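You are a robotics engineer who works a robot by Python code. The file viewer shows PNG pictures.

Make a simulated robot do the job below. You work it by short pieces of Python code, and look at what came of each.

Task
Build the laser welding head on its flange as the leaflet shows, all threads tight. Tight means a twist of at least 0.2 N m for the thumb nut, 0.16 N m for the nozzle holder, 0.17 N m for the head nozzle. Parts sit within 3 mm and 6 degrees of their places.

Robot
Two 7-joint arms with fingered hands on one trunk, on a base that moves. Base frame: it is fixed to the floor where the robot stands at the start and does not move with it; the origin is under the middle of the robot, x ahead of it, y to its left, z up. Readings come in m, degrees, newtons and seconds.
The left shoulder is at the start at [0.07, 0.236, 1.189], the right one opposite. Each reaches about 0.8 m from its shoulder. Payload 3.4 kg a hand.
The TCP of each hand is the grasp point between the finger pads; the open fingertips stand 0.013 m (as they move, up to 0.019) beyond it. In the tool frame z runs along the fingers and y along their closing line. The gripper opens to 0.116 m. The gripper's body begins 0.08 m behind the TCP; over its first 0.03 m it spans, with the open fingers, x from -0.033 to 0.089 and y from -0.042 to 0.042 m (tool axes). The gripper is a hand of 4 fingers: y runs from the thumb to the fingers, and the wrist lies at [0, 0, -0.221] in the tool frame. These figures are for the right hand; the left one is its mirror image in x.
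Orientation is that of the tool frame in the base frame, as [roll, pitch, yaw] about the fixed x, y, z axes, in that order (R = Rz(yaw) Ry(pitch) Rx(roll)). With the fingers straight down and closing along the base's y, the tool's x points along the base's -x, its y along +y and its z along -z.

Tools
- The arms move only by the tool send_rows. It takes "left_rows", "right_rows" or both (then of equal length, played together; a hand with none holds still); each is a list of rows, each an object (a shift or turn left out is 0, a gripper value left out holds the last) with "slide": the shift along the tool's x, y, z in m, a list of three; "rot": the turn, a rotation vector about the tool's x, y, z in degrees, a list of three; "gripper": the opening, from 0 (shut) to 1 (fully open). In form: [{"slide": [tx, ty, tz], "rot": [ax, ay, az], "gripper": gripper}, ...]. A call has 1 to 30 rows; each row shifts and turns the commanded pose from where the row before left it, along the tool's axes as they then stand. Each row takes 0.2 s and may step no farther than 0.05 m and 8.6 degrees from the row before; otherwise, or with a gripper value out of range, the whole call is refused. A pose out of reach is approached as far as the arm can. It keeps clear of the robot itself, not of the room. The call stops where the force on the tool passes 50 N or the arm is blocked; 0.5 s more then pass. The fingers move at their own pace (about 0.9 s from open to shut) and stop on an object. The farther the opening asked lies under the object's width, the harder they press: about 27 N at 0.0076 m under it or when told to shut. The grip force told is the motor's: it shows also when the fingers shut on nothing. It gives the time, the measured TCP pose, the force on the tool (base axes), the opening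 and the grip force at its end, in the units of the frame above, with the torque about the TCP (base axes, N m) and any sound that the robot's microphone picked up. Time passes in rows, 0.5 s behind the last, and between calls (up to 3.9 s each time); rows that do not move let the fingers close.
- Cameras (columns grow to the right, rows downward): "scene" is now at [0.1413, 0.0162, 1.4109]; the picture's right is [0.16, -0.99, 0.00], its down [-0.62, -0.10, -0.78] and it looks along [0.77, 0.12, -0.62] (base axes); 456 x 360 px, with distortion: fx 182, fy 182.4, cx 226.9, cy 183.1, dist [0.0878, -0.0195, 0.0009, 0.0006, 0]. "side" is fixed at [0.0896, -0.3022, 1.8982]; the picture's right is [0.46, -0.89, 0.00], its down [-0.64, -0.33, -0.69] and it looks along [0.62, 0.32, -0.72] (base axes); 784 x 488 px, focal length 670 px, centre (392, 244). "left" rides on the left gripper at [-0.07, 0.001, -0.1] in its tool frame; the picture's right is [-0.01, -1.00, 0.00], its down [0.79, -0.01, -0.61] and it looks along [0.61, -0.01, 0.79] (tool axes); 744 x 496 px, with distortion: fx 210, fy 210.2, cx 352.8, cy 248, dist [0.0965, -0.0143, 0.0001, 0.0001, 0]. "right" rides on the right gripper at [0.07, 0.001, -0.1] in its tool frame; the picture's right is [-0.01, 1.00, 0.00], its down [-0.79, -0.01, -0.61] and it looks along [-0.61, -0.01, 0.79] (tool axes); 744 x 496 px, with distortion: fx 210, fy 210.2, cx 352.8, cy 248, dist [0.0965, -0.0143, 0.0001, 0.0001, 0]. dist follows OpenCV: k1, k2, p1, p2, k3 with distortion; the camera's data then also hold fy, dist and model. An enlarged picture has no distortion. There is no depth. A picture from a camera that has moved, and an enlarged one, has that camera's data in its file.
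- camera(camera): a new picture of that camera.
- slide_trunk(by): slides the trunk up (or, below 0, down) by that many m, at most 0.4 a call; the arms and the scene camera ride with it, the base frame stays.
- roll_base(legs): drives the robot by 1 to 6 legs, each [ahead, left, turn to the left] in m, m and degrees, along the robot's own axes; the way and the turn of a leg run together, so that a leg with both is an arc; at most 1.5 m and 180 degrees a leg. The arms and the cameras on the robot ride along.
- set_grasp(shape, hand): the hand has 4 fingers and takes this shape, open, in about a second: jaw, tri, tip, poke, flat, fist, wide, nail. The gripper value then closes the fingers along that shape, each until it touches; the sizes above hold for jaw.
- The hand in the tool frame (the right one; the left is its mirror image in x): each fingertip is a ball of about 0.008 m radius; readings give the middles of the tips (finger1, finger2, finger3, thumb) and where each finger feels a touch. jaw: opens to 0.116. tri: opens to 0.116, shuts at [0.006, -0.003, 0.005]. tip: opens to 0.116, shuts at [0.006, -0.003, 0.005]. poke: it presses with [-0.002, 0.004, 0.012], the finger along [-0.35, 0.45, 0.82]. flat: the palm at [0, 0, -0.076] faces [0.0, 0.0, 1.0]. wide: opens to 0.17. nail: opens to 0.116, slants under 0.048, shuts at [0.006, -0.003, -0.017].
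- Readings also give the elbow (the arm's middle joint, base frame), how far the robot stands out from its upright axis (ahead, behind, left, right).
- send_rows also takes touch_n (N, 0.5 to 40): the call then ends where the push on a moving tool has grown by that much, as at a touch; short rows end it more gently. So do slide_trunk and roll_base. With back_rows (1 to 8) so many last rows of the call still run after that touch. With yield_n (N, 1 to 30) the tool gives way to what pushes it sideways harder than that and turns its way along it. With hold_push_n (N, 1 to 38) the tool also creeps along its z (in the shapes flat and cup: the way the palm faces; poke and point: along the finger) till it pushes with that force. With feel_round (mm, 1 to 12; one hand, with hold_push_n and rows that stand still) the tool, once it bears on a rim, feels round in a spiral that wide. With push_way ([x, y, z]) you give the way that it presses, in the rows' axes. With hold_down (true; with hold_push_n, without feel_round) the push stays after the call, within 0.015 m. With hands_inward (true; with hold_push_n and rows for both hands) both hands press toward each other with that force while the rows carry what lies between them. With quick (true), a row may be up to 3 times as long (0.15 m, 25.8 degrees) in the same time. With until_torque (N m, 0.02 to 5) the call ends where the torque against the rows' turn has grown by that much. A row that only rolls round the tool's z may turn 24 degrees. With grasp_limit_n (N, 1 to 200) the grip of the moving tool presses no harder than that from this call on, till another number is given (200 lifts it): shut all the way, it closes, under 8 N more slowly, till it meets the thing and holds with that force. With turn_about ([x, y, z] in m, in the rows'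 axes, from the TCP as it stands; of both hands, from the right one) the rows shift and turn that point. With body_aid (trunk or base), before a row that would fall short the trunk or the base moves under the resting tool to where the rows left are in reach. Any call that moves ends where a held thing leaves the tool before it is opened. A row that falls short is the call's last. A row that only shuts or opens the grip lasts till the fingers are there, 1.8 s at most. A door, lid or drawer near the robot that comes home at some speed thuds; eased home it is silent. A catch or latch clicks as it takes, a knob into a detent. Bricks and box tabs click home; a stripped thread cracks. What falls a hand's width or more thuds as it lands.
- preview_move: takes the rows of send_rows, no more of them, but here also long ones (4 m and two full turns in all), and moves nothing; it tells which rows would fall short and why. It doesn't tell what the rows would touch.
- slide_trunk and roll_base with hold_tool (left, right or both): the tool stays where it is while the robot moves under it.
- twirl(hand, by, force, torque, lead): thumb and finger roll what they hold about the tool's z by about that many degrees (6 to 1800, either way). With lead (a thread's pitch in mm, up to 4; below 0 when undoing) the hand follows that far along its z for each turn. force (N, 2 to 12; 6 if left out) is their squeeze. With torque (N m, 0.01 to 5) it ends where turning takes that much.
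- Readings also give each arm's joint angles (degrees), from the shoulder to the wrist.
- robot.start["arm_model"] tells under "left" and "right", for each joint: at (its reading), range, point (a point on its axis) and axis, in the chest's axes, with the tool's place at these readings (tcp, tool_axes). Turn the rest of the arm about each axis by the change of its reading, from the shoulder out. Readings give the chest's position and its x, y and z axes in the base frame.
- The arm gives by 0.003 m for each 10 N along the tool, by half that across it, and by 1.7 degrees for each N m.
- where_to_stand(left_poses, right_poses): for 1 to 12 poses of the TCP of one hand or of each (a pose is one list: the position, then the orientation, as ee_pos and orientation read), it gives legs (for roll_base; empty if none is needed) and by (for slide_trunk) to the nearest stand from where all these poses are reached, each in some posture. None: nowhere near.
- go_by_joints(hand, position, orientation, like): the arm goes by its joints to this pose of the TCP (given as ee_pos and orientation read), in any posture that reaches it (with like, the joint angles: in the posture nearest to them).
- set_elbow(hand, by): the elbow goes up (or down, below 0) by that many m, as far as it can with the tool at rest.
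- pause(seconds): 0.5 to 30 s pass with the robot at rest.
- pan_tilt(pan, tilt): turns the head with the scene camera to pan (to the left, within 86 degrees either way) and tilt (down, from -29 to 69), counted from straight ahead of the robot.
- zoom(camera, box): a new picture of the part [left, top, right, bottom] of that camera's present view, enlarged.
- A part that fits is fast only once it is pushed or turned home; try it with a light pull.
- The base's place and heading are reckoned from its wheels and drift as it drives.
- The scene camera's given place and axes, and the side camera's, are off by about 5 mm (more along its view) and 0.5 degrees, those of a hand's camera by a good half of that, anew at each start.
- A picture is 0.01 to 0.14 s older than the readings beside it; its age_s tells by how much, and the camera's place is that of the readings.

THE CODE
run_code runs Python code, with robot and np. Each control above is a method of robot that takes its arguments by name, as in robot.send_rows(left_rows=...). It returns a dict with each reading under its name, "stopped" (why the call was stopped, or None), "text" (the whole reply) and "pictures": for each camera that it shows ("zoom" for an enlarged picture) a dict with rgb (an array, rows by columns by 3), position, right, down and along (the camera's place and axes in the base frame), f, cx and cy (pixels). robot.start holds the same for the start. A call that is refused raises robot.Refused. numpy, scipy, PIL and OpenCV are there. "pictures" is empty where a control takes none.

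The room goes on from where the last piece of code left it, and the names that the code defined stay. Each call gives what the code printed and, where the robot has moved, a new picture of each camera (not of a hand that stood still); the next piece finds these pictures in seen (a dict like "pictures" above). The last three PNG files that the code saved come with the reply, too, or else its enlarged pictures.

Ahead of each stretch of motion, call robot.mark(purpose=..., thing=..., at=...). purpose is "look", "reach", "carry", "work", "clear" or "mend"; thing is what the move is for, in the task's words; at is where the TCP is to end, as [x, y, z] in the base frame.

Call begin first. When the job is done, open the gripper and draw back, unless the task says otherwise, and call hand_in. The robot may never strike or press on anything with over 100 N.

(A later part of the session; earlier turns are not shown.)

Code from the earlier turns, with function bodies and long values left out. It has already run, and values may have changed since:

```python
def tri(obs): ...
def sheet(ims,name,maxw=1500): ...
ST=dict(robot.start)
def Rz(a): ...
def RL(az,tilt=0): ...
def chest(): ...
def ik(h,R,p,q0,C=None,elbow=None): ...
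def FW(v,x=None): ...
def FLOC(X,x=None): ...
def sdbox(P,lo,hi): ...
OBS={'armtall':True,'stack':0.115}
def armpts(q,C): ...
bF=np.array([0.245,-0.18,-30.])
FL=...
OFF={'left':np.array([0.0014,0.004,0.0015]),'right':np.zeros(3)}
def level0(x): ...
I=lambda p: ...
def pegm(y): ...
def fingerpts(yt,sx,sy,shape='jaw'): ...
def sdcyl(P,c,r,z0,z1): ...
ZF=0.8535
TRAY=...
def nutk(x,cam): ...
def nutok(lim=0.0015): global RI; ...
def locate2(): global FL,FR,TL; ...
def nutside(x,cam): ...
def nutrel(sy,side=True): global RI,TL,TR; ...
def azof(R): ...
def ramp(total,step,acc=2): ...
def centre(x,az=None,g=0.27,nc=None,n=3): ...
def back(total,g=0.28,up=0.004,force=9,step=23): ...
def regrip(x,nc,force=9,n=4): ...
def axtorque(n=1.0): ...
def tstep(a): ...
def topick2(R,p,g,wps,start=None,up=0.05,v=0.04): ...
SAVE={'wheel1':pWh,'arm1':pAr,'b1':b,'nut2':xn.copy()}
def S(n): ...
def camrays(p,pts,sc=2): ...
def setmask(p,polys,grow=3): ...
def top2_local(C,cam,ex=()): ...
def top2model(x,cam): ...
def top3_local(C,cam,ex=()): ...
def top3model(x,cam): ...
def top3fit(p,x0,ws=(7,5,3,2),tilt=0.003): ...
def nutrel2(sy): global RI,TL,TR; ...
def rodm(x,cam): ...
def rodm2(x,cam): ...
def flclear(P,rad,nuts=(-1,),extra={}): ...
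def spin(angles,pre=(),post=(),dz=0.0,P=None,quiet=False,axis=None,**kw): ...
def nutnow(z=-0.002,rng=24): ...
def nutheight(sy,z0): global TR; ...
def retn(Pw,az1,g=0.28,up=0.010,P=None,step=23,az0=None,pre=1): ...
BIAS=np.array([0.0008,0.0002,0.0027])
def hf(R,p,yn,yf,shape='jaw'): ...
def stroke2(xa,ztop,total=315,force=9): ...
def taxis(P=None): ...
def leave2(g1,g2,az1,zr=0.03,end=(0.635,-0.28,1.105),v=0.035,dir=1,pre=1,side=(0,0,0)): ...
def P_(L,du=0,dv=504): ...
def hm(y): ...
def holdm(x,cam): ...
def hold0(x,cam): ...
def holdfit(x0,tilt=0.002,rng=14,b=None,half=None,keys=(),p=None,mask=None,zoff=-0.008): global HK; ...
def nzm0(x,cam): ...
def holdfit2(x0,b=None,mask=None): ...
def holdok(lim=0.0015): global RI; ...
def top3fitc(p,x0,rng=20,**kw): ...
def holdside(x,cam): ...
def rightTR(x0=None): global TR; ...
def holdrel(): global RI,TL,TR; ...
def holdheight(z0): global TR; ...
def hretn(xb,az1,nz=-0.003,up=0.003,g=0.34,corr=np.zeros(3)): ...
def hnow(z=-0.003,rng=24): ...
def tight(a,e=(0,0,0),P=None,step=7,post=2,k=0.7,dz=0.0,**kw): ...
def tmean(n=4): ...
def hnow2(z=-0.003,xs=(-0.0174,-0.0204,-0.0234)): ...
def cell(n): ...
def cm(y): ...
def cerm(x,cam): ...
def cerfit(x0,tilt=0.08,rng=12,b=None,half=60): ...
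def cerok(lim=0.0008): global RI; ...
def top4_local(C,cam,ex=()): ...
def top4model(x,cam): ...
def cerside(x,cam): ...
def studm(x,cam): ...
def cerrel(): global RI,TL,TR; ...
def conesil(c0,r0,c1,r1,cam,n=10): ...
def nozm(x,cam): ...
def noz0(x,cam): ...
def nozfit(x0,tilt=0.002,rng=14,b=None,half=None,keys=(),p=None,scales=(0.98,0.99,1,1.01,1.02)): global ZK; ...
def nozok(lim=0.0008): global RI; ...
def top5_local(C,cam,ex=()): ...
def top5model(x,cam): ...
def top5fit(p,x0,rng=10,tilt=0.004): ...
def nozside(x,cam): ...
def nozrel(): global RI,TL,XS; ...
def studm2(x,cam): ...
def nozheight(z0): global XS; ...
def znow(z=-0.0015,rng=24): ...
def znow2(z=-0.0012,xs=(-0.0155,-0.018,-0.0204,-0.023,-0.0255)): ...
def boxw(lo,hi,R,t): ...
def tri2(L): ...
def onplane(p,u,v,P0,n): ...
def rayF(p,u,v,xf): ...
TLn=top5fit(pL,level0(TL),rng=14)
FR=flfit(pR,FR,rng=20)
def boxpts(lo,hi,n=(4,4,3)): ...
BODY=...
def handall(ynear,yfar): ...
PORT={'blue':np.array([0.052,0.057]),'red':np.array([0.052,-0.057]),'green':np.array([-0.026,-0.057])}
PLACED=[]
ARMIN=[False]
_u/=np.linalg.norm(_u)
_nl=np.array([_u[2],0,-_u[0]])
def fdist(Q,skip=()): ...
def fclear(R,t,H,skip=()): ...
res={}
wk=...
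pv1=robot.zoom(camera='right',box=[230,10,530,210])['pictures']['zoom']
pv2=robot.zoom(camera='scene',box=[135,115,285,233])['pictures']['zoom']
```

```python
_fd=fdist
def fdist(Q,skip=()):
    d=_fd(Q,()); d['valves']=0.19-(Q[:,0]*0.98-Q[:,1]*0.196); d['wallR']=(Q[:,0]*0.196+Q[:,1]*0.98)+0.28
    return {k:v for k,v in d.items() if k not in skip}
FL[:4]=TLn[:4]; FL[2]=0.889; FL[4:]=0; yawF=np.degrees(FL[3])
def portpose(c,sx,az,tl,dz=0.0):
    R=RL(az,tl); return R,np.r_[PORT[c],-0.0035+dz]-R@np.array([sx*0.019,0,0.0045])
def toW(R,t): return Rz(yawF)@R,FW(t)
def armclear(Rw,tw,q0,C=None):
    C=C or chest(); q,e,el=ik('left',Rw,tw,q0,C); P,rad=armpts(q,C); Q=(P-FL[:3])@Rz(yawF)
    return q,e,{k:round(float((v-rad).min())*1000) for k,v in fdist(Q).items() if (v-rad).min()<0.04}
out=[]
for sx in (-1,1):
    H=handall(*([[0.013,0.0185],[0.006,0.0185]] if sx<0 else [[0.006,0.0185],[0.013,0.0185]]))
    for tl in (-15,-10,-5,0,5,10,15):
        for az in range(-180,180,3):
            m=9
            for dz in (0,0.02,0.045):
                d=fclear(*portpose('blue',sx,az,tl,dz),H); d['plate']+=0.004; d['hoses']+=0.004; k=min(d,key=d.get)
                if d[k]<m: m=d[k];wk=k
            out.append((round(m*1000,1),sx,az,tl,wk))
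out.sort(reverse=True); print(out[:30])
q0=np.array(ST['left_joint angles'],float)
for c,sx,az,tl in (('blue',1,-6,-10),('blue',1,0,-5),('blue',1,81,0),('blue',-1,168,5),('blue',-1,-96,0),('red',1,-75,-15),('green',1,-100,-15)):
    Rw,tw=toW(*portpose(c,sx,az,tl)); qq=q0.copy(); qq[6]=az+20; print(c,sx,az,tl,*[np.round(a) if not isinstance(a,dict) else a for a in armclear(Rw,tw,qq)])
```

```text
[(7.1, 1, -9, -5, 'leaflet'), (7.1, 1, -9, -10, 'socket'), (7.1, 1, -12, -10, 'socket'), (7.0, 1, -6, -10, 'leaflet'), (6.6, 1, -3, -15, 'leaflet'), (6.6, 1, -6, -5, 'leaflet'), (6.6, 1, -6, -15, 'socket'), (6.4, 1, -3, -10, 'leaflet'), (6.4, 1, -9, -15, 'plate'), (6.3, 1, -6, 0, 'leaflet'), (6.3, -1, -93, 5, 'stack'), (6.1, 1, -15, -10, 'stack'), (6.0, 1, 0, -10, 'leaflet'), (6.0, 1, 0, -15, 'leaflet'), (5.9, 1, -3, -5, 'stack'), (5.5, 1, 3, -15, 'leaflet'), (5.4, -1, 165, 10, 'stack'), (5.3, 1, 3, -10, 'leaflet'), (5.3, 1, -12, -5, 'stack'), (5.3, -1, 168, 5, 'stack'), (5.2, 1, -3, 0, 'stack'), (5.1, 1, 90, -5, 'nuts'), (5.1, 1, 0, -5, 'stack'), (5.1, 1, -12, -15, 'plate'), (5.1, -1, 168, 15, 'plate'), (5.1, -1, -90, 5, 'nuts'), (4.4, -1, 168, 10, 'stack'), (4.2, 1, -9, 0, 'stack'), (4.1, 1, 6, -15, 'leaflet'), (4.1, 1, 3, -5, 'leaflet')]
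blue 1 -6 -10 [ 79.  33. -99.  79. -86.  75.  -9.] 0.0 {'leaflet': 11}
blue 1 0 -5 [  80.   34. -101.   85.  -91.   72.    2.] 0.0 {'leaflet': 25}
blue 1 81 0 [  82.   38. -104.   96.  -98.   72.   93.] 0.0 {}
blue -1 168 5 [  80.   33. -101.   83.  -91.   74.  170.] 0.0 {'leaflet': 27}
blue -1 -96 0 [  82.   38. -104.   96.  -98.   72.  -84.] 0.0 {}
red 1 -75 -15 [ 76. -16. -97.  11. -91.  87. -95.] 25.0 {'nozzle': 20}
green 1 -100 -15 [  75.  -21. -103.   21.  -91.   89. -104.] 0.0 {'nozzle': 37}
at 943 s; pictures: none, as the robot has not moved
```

```python
for n in ['leave2','topick2','carrypath','drive','leg','run','mkpath','report','upd','check','wC','RL','azof','portpose','toW','armclear','fclear','handall','fdist','trayclear','hf']:
    try:
        S(n)
    except Exception as e:
        print(n,'ERR',e)
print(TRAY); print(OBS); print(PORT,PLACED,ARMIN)
```

```text
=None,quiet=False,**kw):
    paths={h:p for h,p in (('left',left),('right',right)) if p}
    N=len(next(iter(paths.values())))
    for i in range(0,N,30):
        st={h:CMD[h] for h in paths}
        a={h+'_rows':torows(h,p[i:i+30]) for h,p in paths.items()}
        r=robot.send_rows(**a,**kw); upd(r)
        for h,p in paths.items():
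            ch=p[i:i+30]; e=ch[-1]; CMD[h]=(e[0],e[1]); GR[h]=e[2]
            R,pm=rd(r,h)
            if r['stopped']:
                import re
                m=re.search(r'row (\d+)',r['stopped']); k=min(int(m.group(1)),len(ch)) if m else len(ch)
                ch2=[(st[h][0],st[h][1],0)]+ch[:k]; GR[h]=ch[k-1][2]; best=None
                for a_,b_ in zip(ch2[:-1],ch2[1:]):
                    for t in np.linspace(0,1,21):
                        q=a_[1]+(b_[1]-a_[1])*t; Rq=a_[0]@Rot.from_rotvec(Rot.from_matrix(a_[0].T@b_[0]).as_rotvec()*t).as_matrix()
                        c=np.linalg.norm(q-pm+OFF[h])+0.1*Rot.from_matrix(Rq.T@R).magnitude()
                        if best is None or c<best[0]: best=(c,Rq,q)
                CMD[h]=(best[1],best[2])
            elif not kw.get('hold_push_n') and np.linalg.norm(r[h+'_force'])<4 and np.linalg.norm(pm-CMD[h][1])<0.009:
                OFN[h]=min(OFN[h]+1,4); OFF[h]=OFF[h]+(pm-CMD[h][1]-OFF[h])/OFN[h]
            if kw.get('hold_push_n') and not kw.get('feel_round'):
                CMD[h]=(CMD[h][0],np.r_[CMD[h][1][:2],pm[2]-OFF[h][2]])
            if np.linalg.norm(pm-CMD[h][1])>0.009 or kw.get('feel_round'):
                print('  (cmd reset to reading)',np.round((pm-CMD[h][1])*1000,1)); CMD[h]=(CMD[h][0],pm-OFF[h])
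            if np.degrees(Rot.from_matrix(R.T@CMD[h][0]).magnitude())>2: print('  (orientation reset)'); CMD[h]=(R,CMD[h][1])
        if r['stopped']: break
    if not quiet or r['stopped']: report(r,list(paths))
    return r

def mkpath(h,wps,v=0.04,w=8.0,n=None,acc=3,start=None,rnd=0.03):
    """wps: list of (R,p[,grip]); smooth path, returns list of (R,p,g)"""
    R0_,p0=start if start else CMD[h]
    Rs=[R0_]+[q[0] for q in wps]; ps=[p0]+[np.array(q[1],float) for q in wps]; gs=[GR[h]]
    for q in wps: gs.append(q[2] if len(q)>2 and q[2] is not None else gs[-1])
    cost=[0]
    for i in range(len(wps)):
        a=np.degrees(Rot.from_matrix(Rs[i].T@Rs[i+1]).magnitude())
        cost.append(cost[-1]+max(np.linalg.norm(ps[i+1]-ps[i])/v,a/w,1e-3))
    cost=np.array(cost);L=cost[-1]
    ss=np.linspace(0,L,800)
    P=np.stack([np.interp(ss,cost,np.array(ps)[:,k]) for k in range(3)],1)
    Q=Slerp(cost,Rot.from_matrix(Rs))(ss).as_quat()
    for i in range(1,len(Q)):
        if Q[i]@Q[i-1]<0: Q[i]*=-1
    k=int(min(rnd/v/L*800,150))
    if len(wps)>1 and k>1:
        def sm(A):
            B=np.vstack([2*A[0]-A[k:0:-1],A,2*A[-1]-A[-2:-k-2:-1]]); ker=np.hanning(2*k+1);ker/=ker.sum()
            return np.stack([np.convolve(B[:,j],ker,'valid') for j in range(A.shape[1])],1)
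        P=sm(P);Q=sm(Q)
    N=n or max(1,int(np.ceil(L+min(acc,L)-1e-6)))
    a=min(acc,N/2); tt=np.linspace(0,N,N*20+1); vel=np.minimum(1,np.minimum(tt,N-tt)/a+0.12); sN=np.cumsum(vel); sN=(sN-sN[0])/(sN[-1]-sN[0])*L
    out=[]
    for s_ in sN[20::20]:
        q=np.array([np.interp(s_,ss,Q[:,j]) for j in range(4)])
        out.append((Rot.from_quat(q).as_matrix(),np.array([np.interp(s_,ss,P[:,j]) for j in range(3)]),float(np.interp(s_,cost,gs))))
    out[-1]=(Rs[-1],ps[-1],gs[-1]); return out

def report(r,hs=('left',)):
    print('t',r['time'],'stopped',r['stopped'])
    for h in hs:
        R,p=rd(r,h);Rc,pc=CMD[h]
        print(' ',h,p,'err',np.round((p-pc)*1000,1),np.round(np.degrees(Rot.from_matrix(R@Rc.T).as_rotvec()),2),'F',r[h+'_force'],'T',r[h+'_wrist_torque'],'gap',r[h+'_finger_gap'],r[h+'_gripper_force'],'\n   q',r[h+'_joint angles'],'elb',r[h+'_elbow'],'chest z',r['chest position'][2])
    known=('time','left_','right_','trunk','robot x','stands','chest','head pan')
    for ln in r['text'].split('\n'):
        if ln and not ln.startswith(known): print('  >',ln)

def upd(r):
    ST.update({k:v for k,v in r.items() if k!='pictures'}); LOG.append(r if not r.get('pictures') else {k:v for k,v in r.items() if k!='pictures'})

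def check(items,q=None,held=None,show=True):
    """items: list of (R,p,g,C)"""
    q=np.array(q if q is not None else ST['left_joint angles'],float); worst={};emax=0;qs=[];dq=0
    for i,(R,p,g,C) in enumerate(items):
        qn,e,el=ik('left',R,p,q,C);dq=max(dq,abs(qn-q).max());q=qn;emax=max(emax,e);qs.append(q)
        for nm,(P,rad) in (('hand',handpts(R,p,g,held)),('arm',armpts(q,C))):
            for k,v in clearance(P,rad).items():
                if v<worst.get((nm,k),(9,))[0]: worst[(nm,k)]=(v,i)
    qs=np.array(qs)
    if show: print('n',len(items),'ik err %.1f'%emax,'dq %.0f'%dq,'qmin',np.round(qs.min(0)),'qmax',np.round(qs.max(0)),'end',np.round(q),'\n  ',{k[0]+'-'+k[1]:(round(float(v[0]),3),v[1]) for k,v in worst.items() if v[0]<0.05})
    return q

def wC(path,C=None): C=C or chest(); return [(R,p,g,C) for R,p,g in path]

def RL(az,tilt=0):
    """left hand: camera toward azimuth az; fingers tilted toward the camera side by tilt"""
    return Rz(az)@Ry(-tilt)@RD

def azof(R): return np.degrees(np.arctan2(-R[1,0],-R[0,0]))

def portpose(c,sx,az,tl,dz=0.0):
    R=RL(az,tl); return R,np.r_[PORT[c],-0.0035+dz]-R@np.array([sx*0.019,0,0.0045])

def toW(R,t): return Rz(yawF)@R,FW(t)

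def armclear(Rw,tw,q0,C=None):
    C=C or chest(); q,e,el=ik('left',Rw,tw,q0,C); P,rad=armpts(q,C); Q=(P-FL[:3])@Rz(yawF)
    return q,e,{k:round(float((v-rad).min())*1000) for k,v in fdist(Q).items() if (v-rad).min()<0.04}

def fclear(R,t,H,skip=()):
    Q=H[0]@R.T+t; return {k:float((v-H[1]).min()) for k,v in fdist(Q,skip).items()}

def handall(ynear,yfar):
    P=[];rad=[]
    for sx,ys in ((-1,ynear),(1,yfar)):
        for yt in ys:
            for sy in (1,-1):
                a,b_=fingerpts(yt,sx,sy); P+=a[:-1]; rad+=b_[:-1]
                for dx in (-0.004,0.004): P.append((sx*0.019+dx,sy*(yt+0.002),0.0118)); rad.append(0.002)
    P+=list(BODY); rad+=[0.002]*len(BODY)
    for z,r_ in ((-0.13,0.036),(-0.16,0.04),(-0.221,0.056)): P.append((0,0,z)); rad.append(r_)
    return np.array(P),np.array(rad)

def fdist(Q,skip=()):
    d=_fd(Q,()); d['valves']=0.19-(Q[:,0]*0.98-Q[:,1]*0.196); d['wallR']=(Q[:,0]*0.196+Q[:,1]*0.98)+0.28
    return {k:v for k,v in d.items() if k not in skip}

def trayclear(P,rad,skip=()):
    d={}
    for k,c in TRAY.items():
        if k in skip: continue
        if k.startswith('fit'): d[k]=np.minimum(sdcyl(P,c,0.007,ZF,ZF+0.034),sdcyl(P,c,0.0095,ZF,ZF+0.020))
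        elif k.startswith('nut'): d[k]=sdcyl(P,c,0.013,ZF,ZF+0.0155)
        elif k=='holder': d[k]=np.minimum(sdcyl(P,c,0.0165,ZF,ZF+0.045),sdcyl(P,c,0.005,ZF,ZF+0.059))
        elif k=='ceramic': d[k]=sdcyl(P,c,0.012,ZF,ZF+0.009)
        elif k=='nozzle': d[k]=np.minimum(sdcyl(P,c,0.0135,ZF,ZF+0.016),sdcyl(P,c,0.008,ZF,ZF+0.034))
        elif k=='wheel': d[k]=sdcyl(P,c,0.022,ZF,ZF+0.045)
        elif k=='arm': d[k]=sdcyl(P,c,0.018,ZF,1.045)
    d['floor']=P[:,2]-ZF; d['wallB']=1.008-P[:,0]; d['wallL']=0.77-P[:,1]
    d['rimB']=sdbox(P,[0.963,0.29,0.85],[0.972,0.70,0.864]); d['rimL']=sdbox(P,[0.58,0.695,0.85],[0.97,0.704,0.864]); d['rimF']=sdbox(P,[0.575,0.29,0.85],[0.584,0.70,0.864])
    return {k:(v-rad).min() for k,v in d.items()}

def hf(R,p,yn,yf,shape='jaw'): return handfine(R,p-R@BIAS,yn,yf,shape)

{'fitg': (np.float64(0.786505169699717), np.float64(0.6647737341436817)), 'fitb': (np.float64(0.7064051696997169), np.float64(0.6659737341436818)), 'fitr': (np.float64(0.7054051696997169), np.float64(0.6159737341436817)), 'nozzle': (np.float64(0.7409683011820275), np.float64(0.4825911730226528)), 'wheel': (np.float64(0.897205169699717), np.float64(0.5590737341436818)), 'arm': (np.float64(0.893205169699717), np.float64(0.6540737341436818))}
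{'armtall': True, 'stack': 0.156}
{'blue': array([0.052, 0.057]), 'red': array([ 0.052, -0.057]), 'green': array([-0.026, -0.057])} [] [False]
at 943 s; pictures: none, as the robot has not moved
```

```python
for n in ['leave2','topick2','carrypath','drive','leg','driveitems','chestat','ride','clearance','_fd','handfine','fingerpts']:
    try:
        S(n)
    except Exception as e:
        print(n,'ERR',e)
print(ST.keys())
```

```text
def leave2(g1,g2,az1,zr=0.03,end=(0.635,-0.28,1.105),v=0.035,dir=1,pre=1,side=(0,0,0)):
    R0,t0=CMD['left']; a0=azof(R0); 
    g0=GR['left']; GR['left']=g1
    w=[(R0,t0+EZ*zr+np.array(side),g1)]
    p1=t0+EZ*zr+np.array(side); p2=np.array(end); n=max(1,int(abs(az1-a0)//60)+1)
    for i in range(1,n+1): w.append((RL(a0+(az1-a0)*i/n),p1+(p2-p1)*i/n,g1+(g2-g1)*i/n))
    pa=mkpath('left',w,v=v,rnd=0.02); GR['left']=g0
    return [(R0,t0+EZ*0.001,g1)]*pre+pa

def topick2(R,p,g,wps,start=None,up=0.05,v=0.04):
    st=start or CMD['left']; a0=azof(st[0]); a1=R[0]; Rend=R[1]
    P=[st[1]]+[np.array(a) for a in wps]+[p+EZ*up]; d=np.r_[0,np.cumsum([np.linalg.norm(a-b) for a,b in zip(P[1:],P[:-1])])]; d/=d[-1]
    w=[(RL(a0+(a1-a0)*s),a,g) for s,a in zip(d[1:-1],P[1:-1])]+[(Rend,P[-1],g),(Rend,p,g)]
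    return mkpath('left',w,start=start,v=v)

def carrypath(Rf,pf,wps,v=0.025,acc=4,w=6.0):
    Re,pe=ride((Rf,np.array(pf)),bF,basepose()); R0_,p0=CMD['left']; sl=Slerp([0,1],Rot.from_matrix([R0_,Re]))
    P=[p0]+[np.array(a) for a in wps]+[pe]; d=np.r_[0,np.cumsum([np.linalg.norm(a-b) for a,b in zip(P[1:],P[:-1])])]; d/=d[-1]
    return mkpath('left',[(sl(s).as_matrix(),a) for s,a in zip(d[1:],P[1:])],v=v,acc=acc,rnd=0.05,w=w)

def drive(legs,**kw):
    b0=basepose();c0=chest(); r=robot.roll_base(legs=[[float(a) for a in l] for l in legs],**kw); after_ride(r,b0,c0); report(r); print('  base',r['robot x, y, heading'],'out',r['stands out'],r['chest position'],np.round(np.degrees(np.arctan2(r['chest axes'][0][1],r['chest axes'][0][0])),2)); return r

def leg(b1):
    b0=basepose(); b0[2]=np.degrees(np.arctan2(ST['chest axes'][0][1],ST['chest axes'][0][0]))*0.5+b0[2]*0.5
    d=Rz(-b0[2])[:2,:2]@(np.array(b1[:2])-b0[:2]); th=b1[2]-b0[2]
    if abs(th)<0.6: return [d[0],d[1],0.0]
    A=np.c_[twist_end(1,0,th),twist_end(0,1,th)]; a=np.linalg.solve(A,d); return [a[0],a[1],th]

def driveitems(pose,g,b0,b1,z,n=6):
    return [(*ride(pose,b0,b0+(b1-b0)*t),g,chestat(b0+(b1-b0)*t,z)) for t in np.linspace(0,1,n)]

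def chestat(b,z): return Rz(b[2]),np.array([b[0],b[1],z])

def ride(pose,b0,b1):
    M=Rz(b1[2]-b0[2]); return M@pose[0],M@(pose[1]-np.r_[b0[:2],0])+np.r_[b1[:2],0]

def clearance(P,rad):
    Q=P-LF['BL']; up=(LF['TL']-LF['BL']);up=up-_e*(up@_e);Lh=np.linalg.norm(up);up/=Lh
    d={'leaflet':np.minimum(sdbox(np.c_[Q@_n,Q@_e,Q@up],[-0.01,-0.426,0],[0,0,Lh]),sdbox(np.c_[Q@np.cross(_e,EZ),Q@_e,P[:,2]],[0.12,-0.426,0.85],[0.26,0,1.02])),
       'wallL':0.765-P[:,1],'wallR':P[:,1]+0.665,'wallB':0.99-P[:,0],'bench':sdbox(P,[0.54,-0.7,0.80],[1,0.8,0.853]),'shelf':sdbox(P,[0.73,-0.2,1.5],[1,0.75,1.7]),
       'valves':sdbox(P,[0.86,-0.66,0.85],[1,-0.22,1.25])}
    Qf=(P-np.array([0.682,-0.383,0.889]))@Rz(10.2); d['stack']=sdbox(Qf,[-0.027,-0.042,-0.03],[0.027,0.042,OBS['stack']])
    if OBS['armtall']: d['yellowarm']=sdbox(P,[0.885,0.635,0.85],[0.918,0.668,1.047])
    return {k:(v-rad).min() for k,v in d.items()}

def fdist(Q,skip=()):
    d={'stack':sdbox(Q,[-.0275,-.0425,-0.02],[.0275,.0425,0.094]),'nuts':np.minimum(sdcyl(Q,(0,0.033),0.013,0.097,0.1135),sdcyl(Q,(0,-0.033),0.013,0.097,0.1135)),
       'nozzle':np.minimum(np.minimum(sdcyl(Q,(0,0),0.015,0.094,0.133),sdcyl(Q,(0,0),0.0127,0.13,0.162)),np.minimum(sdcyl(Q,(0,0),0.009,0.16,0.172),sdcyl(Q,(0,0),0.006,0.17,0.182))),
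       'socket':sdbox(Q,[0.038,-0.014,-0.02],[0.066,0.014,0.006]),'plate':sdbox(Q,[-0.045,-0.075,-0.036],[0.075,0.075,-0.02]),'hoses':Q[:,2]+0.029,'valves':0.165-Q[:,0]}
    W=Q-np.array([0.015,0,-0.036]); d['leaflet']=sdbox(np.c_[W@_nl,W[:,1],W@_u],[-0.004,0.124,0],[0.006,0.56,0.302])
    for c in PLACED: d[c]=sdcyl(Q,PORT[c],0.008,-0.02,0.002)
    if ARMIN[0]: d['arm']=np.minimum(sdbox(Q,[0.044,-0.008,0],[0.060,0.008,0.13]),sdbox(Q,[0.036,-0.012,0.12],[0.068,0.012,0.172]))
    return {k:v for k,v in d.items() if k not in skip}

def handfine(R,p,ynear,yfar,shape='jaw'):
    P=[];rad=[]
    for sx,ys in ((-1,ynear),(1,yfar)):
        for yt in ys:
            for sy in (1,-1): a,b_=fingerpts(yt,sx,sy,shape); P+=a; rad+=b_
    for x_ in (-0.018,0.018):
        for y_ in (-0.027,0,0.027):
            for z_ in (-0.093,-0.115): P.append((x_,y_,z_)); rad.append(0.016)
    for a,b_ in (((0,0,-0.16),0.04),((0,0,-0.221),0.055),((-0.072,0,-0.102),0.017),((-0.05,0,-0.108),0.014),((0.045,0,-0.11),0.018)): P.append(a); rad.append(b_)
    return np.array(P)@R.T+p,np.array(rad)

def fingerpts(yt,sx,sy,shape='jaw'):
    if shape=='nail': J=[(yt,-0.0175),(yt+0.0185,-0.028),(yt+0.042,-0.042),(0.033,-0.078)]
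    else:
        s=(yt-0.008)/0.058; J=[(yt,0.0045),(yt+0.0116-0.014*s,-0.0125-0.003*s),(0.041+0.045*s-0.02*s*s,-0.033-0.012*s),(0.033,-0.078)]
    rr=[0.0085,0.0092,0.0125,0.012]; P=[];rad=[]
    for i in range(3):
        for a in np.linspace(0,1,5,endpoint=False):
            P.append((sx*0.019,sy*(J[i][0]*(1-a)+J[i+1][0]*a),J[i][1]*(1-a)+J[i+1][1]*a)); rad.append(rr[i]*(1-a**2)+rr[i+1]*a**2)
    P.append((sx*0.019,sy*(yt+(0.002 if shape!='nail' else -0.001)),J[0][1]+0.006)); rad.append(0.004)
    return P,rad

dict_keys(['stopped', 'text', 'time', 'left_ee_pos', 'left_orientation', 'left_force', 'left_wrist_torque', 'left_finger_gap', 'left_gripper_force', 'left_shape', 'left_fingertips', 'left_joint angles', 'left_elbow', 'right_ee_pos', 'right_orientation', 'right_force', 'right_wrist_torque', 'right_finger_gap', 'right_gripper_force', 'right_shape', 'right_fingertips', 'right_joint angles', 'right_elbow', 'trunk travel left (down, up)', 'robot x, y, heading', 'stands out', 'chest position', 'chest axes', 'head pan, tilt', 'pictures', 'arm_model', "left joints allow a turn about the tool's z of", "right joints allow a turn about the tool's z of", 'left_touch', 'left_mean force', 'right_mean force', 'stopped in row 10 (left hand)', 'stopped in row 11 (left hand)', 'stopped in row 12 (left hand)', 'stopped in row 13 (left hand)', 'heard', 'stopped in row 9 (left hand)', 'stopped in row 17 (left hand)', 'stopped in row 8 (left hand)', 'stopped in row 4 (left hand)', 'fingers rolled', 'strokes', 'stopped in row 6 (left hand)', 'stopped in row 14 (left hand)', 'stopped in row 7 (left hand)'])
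at 943 s; pictures: none, as the robot has not moved
```

```python
for n in ['lbase','lz','lcam','zoom_at','inhand','circ','seg','sil','coarse','fit','score','ptsfit','over','sheet','I','br','FW','FLOC','xrel','pose6','toolring','ring_in','ring_x','flfit','top3fitc','setmask','camrays']:
    try:
        S(n)
    except Exception as e:
        print(n,'ERR',e)
```

```text
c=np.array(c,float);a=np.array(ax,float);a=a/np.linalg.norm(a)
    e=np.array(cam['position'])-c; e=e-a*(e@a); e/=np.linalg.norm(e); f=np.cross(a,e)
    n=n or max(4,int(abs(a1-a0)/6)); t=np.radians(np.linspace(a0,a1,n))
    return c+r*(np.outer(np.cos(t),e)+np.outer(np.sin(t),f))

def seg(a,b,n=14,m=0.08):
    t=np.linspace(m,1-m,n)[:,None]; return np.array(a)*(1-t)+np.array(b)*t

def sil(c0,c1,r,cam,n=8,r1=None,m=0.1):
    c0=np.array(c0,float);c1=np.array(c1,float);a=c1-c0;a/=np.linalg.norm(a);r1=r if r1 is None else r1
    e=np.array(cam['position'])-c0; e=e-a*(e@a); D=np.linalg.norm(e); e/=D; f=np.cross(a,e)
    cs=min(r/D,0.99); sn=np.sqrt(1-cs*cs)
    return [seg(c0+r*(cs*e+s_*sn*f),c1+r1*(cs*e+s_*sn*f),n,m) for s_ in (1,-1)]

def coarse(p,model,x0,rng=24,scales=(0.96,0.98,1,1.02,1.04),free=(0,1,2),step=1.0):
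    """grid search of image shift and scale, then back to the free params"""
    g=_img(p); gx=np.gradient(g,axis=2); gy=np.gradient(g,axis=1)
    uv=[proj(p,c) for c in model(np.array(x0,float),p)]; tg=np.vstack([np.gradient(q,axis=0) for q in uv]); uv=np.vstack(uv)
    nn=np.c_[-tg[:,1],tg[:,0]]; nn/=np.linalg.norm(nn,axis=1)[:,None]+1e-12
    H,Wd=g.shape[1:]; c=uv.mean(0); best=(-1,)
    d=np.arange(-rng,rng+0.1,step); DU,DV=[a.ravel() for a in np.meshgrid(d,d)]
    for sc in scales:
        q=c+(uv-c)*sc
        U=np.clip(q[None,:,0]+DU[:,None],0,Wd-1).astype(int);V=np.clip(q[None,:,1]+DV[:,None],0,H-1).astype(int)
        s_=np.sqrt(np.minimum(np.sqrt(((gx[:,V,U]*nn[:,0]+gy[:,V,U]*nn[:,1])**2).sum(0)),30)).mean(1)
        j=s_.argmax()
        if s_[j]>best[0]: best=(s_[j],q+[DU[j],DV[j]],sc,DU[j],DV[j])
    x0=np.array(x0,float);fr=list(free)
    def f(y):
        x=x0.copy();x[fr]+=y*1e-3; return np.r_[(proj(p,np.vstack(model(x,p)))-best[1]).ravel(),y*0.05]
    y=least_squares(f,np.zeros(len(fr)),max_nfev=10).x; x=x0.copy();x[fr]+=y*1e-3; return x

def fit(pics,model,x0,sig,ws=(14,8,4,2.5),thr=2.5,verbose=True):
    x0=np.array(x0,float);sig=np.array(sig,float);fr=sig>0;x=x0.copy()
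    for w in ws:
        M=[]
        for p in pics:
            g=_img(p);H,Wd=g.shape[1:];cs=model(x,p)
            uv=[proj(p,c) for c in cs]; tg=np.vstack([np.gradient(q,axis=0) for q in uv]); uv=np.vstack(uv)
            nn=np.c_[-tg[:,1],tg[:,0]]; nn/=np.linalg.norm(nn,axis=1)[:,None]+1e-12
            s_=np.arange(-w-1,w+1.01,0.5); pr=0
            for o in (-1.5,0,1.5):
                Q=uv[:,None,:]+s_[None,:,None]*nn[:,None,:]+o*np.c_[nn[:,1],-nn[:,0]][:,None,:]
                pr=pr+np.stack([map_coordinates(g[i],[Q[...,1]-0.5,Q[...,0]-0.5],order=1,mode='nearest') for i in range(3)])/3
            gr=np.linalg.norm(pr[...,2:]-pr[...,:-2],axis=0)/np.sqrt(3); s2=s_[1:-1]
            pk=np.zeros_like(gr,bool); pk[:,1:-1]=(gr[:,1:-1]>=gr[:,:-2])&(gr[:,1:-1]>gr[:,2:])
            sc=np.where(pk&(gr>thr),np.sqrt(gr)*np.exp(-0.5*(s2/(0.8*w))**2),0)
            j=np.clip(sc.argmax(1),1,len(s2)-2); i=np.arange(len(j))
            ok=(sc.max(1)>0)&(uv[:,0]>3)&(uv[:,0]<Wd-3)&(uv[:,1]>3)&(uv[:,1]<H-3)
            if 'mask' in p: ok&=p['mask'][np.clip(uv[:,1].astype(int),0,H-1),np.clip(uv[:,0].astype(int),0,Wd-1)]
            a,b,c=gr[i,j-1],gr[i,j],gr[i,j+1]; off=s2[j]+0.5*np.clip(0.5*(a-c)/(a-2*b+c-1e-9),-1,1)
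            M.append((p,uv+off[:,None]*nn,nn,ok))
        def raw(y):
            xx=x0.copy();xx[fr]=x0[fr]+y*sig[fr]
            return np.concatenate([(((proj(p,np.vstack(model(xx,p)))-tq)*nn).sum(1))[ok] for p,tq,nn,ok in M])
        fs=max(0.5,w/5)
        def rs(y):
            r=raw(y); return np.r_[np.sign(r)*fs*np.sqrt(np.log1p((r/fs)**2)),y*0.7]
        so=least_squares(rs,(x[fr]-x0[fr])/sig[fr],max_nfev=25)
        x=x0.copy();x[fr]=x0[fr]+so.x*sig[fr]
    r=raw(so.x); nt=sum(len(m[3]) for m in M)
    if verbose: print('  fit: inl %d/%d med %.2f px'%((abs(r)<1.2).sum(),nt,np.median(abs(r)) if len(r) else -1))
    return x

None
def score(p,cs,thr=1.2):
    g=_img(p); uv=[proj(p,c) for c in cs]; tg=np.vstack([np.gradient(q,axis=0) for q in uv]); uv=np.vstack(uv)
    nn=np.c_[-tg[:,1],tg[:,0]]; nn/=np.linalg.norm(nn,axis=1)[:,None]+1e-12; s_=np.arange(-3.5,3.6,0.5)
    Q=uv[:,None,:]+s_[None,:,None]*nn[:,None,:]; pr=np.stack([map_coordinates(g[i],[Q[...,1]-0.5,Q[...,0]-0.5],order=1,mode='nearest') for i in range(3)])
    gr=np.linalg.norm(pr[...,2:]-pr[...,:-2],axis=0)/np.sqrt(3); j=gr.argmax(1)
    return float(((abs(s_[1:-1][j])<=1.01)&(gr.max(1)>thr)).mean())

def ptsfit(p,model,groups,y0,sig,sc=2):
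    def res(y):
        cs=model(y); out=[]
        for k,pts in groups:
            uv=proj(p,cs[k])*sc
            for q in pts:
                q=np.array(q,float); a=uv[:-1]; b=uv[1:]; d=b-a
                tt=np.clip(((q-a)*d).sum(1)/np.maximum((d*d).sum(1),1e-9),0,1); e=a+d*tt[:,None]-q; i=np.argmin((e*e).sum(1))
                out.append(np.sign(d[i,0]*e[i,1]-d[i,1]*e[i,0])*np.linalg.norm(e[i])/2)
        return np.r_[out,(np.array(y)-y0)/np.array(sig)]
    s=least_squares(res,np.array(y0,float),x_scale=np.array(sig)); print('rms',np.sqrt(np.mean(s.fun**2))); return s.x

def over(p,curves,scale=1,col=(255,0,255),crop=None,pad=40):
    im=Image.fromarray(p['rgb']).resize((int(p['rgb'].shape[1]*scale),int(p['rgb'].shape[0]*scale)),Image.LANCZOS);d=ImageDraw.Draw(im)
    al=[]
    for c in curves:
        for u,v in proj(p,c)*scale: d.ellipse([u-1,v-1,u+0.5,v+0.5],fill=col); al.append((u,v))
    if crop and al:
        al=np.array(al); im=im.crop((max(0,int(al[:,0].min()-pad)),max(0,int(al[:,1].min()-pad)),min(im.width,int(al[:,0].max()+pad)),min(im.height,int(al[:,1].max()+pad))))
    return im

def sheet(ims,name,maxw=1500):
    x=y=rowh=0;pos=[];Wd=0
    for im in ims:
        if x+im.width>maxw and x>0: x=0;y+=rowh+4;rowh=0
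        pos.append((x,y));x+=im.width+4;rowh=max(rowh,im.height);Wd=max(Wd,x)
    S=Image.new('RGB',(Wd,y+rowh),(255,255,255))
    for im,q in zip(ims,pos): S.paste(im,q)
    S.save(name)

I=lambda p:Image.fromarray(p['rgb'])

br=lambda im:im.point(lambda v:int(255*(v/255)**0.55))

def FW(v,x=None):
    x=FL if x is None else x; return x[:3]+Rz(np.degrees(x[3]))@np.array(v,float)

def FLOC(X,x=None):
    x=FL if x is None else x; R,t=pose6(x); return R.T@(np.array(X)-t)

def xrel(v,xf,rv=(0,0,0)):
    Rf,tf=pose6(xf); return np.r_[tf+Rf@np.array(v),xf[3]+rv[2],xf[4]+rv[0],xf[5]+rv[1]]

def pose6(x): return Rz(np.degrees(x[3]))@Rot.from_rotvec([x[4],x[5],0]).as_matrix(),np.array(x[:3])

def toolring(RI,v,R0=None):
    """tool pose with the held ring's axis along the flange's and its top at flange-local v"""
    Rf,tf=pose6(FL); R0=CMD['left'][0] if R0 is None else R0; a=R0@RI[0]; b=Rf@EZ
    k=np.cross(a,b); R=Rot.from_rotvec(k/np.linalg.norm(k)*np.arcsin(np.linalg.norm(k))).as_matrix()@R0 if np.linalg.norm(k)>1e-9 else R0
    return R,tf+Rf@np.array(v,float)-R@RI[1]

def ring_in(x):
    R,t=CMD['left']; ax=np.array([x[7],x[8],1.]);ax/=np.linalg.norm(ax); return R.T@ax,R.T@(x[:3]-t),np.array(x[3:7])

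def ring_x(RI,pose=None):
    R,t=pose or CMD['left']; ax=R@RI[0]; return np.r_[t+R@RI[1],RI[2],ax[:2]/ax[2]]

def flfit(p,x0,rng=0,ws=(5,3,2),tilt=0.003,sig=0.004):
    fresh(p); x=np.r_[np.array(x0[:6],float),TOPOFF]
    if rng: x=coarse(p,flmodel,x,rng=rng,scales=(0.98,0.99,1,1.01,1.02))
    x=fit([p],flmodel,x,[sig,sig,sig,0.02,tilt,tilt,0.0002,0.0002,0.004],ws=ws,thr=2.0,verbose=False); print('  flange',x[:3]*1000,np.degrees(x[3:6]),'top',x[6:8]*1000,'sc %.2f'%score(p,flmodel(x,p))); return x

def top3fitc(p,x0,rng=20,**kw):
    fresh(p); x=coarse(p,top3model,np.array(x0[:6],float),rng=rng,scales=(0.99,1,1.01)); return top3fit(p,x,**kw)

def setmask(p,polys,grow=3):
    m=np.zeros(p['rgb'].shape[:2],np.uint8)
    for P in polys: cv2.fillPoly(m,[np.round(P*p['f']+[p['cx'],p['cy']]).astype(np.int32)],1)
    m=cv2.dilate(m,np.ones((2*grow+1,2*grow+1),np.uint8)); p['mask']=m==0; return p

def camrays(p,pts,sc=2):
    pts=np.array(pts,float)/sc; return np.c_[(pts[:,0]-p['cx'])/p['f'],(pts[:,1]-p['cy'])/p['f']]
at 943 s; pictures: none, as the robot has not moved
```

```python
for n in ['lbase','lz','lcam','zoom_at','inhand','circ','proj','onz','ray','tri','fresh','top3model','top3fit','top5fit','waitgrip','torows']:
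    try:
        S(n)
    except Exception as e:
        print(n,'ERR',e)
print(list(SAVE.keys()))
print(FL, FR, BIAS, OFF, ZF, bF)
```

```text
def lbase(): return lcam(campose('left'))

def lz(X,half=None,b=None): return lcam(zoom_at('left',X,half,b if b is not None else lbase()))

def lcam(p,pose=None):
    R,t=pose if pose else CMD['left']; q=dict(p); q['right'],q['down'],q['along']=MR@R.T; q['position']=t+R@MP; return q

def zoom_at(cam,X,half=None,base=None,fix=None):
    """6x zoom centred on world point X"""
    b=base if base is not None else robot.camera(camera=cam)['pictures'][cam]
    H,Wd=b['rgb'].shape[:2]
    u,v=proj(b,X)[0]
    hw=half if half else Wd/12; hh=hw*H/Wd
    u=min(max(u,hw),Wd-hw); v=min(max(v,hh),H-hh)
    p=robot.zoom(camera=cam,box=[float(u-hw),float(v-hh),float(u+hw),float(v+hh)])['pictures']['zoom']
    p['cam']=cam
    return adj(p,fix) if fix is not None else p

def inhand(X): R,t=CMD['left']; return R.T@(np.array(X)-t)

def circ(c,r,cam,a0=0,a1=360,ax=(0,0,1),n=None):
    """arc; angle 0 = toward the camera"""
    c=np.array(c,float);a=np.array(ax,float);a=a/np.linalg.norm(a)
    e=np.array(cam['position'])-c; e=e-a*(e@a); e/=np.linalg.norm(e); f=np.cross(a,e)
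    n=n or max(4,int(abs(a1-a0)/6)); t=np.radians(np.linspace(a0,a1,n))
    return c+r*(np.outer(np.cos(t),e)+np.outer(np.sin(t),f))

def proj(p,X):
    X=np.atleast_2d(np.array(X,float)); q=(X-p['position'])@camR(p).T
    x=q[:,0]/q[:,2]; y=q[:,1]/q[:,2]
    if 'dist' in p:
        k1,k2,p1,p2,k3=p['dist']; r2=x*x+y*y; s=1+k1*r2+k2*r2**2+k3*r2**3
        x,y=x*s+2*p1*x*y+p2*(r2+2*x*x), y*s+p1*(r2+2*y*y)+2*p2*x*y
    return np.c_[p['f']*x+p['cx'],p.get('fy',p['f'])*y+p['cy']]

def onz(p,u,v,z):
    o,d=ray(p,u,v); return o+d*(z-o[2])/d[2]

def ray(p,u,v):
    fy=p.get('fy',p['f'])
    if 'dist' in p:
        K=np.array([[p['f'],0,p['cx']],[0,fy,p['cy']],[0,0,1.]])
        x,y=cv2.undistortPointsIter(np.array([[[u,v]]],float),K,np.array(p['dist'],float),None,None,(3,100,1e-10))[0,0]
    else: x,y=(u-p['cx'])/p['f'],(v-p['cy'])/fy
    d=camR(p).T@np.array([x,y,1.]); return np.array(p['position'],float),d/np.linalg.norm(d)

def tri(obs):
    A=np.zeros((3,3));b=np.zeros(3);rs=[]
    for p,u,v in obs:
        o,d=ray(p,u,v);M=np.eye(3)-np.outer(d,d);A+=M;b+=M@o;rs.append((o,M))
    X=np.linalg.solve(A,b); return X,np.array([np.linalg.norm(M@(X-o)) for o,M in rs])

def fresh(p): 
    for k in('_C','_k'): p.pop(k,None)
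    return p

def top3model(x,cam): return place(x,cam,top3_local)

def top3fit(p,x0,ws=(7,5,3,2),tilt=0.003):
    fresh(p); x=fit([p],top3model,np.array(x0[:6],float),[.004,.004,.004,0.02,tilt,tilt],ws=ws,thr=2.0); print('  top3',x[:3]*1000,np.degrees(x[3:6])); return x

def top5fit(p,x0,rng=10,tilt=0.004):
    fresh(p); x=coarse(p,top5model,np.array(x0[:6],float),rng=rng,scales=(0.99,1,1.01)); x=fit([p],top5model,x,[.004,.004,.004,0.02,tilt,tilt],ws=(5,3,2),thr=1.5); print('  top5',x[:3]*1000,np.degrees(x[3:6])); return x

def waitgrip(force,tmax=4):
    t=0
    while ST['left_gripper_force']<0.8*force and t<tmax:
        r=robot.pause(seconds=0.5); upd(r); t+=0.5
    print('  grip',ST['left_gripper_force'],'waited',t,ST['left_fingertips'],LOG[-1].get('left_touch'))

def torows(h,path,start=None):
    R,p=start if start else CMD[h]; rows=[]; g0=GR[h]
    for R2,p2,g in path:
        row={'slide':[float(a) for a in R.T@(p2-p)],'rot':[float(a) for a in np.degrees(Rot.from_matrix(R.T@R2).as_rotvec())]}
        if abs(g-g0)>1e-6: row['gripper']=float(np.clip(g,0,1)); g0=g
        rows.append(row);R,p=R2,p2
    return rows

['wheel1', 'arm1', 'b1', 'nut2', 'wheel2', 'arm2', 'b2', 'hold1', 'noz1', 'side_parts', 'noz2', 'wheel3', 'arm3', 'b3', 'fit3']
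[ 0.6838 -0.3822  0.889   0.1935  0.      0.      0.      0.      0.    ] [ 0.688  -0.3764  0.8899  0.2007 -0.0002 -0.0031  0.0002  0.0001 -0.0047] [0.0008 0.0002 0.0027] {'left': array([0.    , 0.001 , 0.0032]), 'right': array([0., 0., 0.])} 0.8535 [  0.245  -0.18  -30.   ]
at 943 s; pictures: none, as the robot has not moved
```

```python
ks=[k for k in ['fit3','b1','b2','b3'] if k in SAVE]
sheet([I(SAVE[k]) for k in ks],'a.png')
ks=[k for k in ['arm1','arm2','arm3','wheel1','wheel2','wheel3'] if k in SAVE]
sheet([I(SAVE[k]) for k in ks],'b.png')
p=robot.camera(camera='side')['pictures']['side']; q=robot.camera(camera='right')['pictures']['right']; l=robot.camera(camera='left')['pictures']['left']; s=robot.camera(camera='scene')['pictures']['scene']
sheet([I(p),I(s),I(q),I(l)],'c.png',maxw=1560)
```

```text
at 943 s; pictures: a.png, b.png, c.png
```

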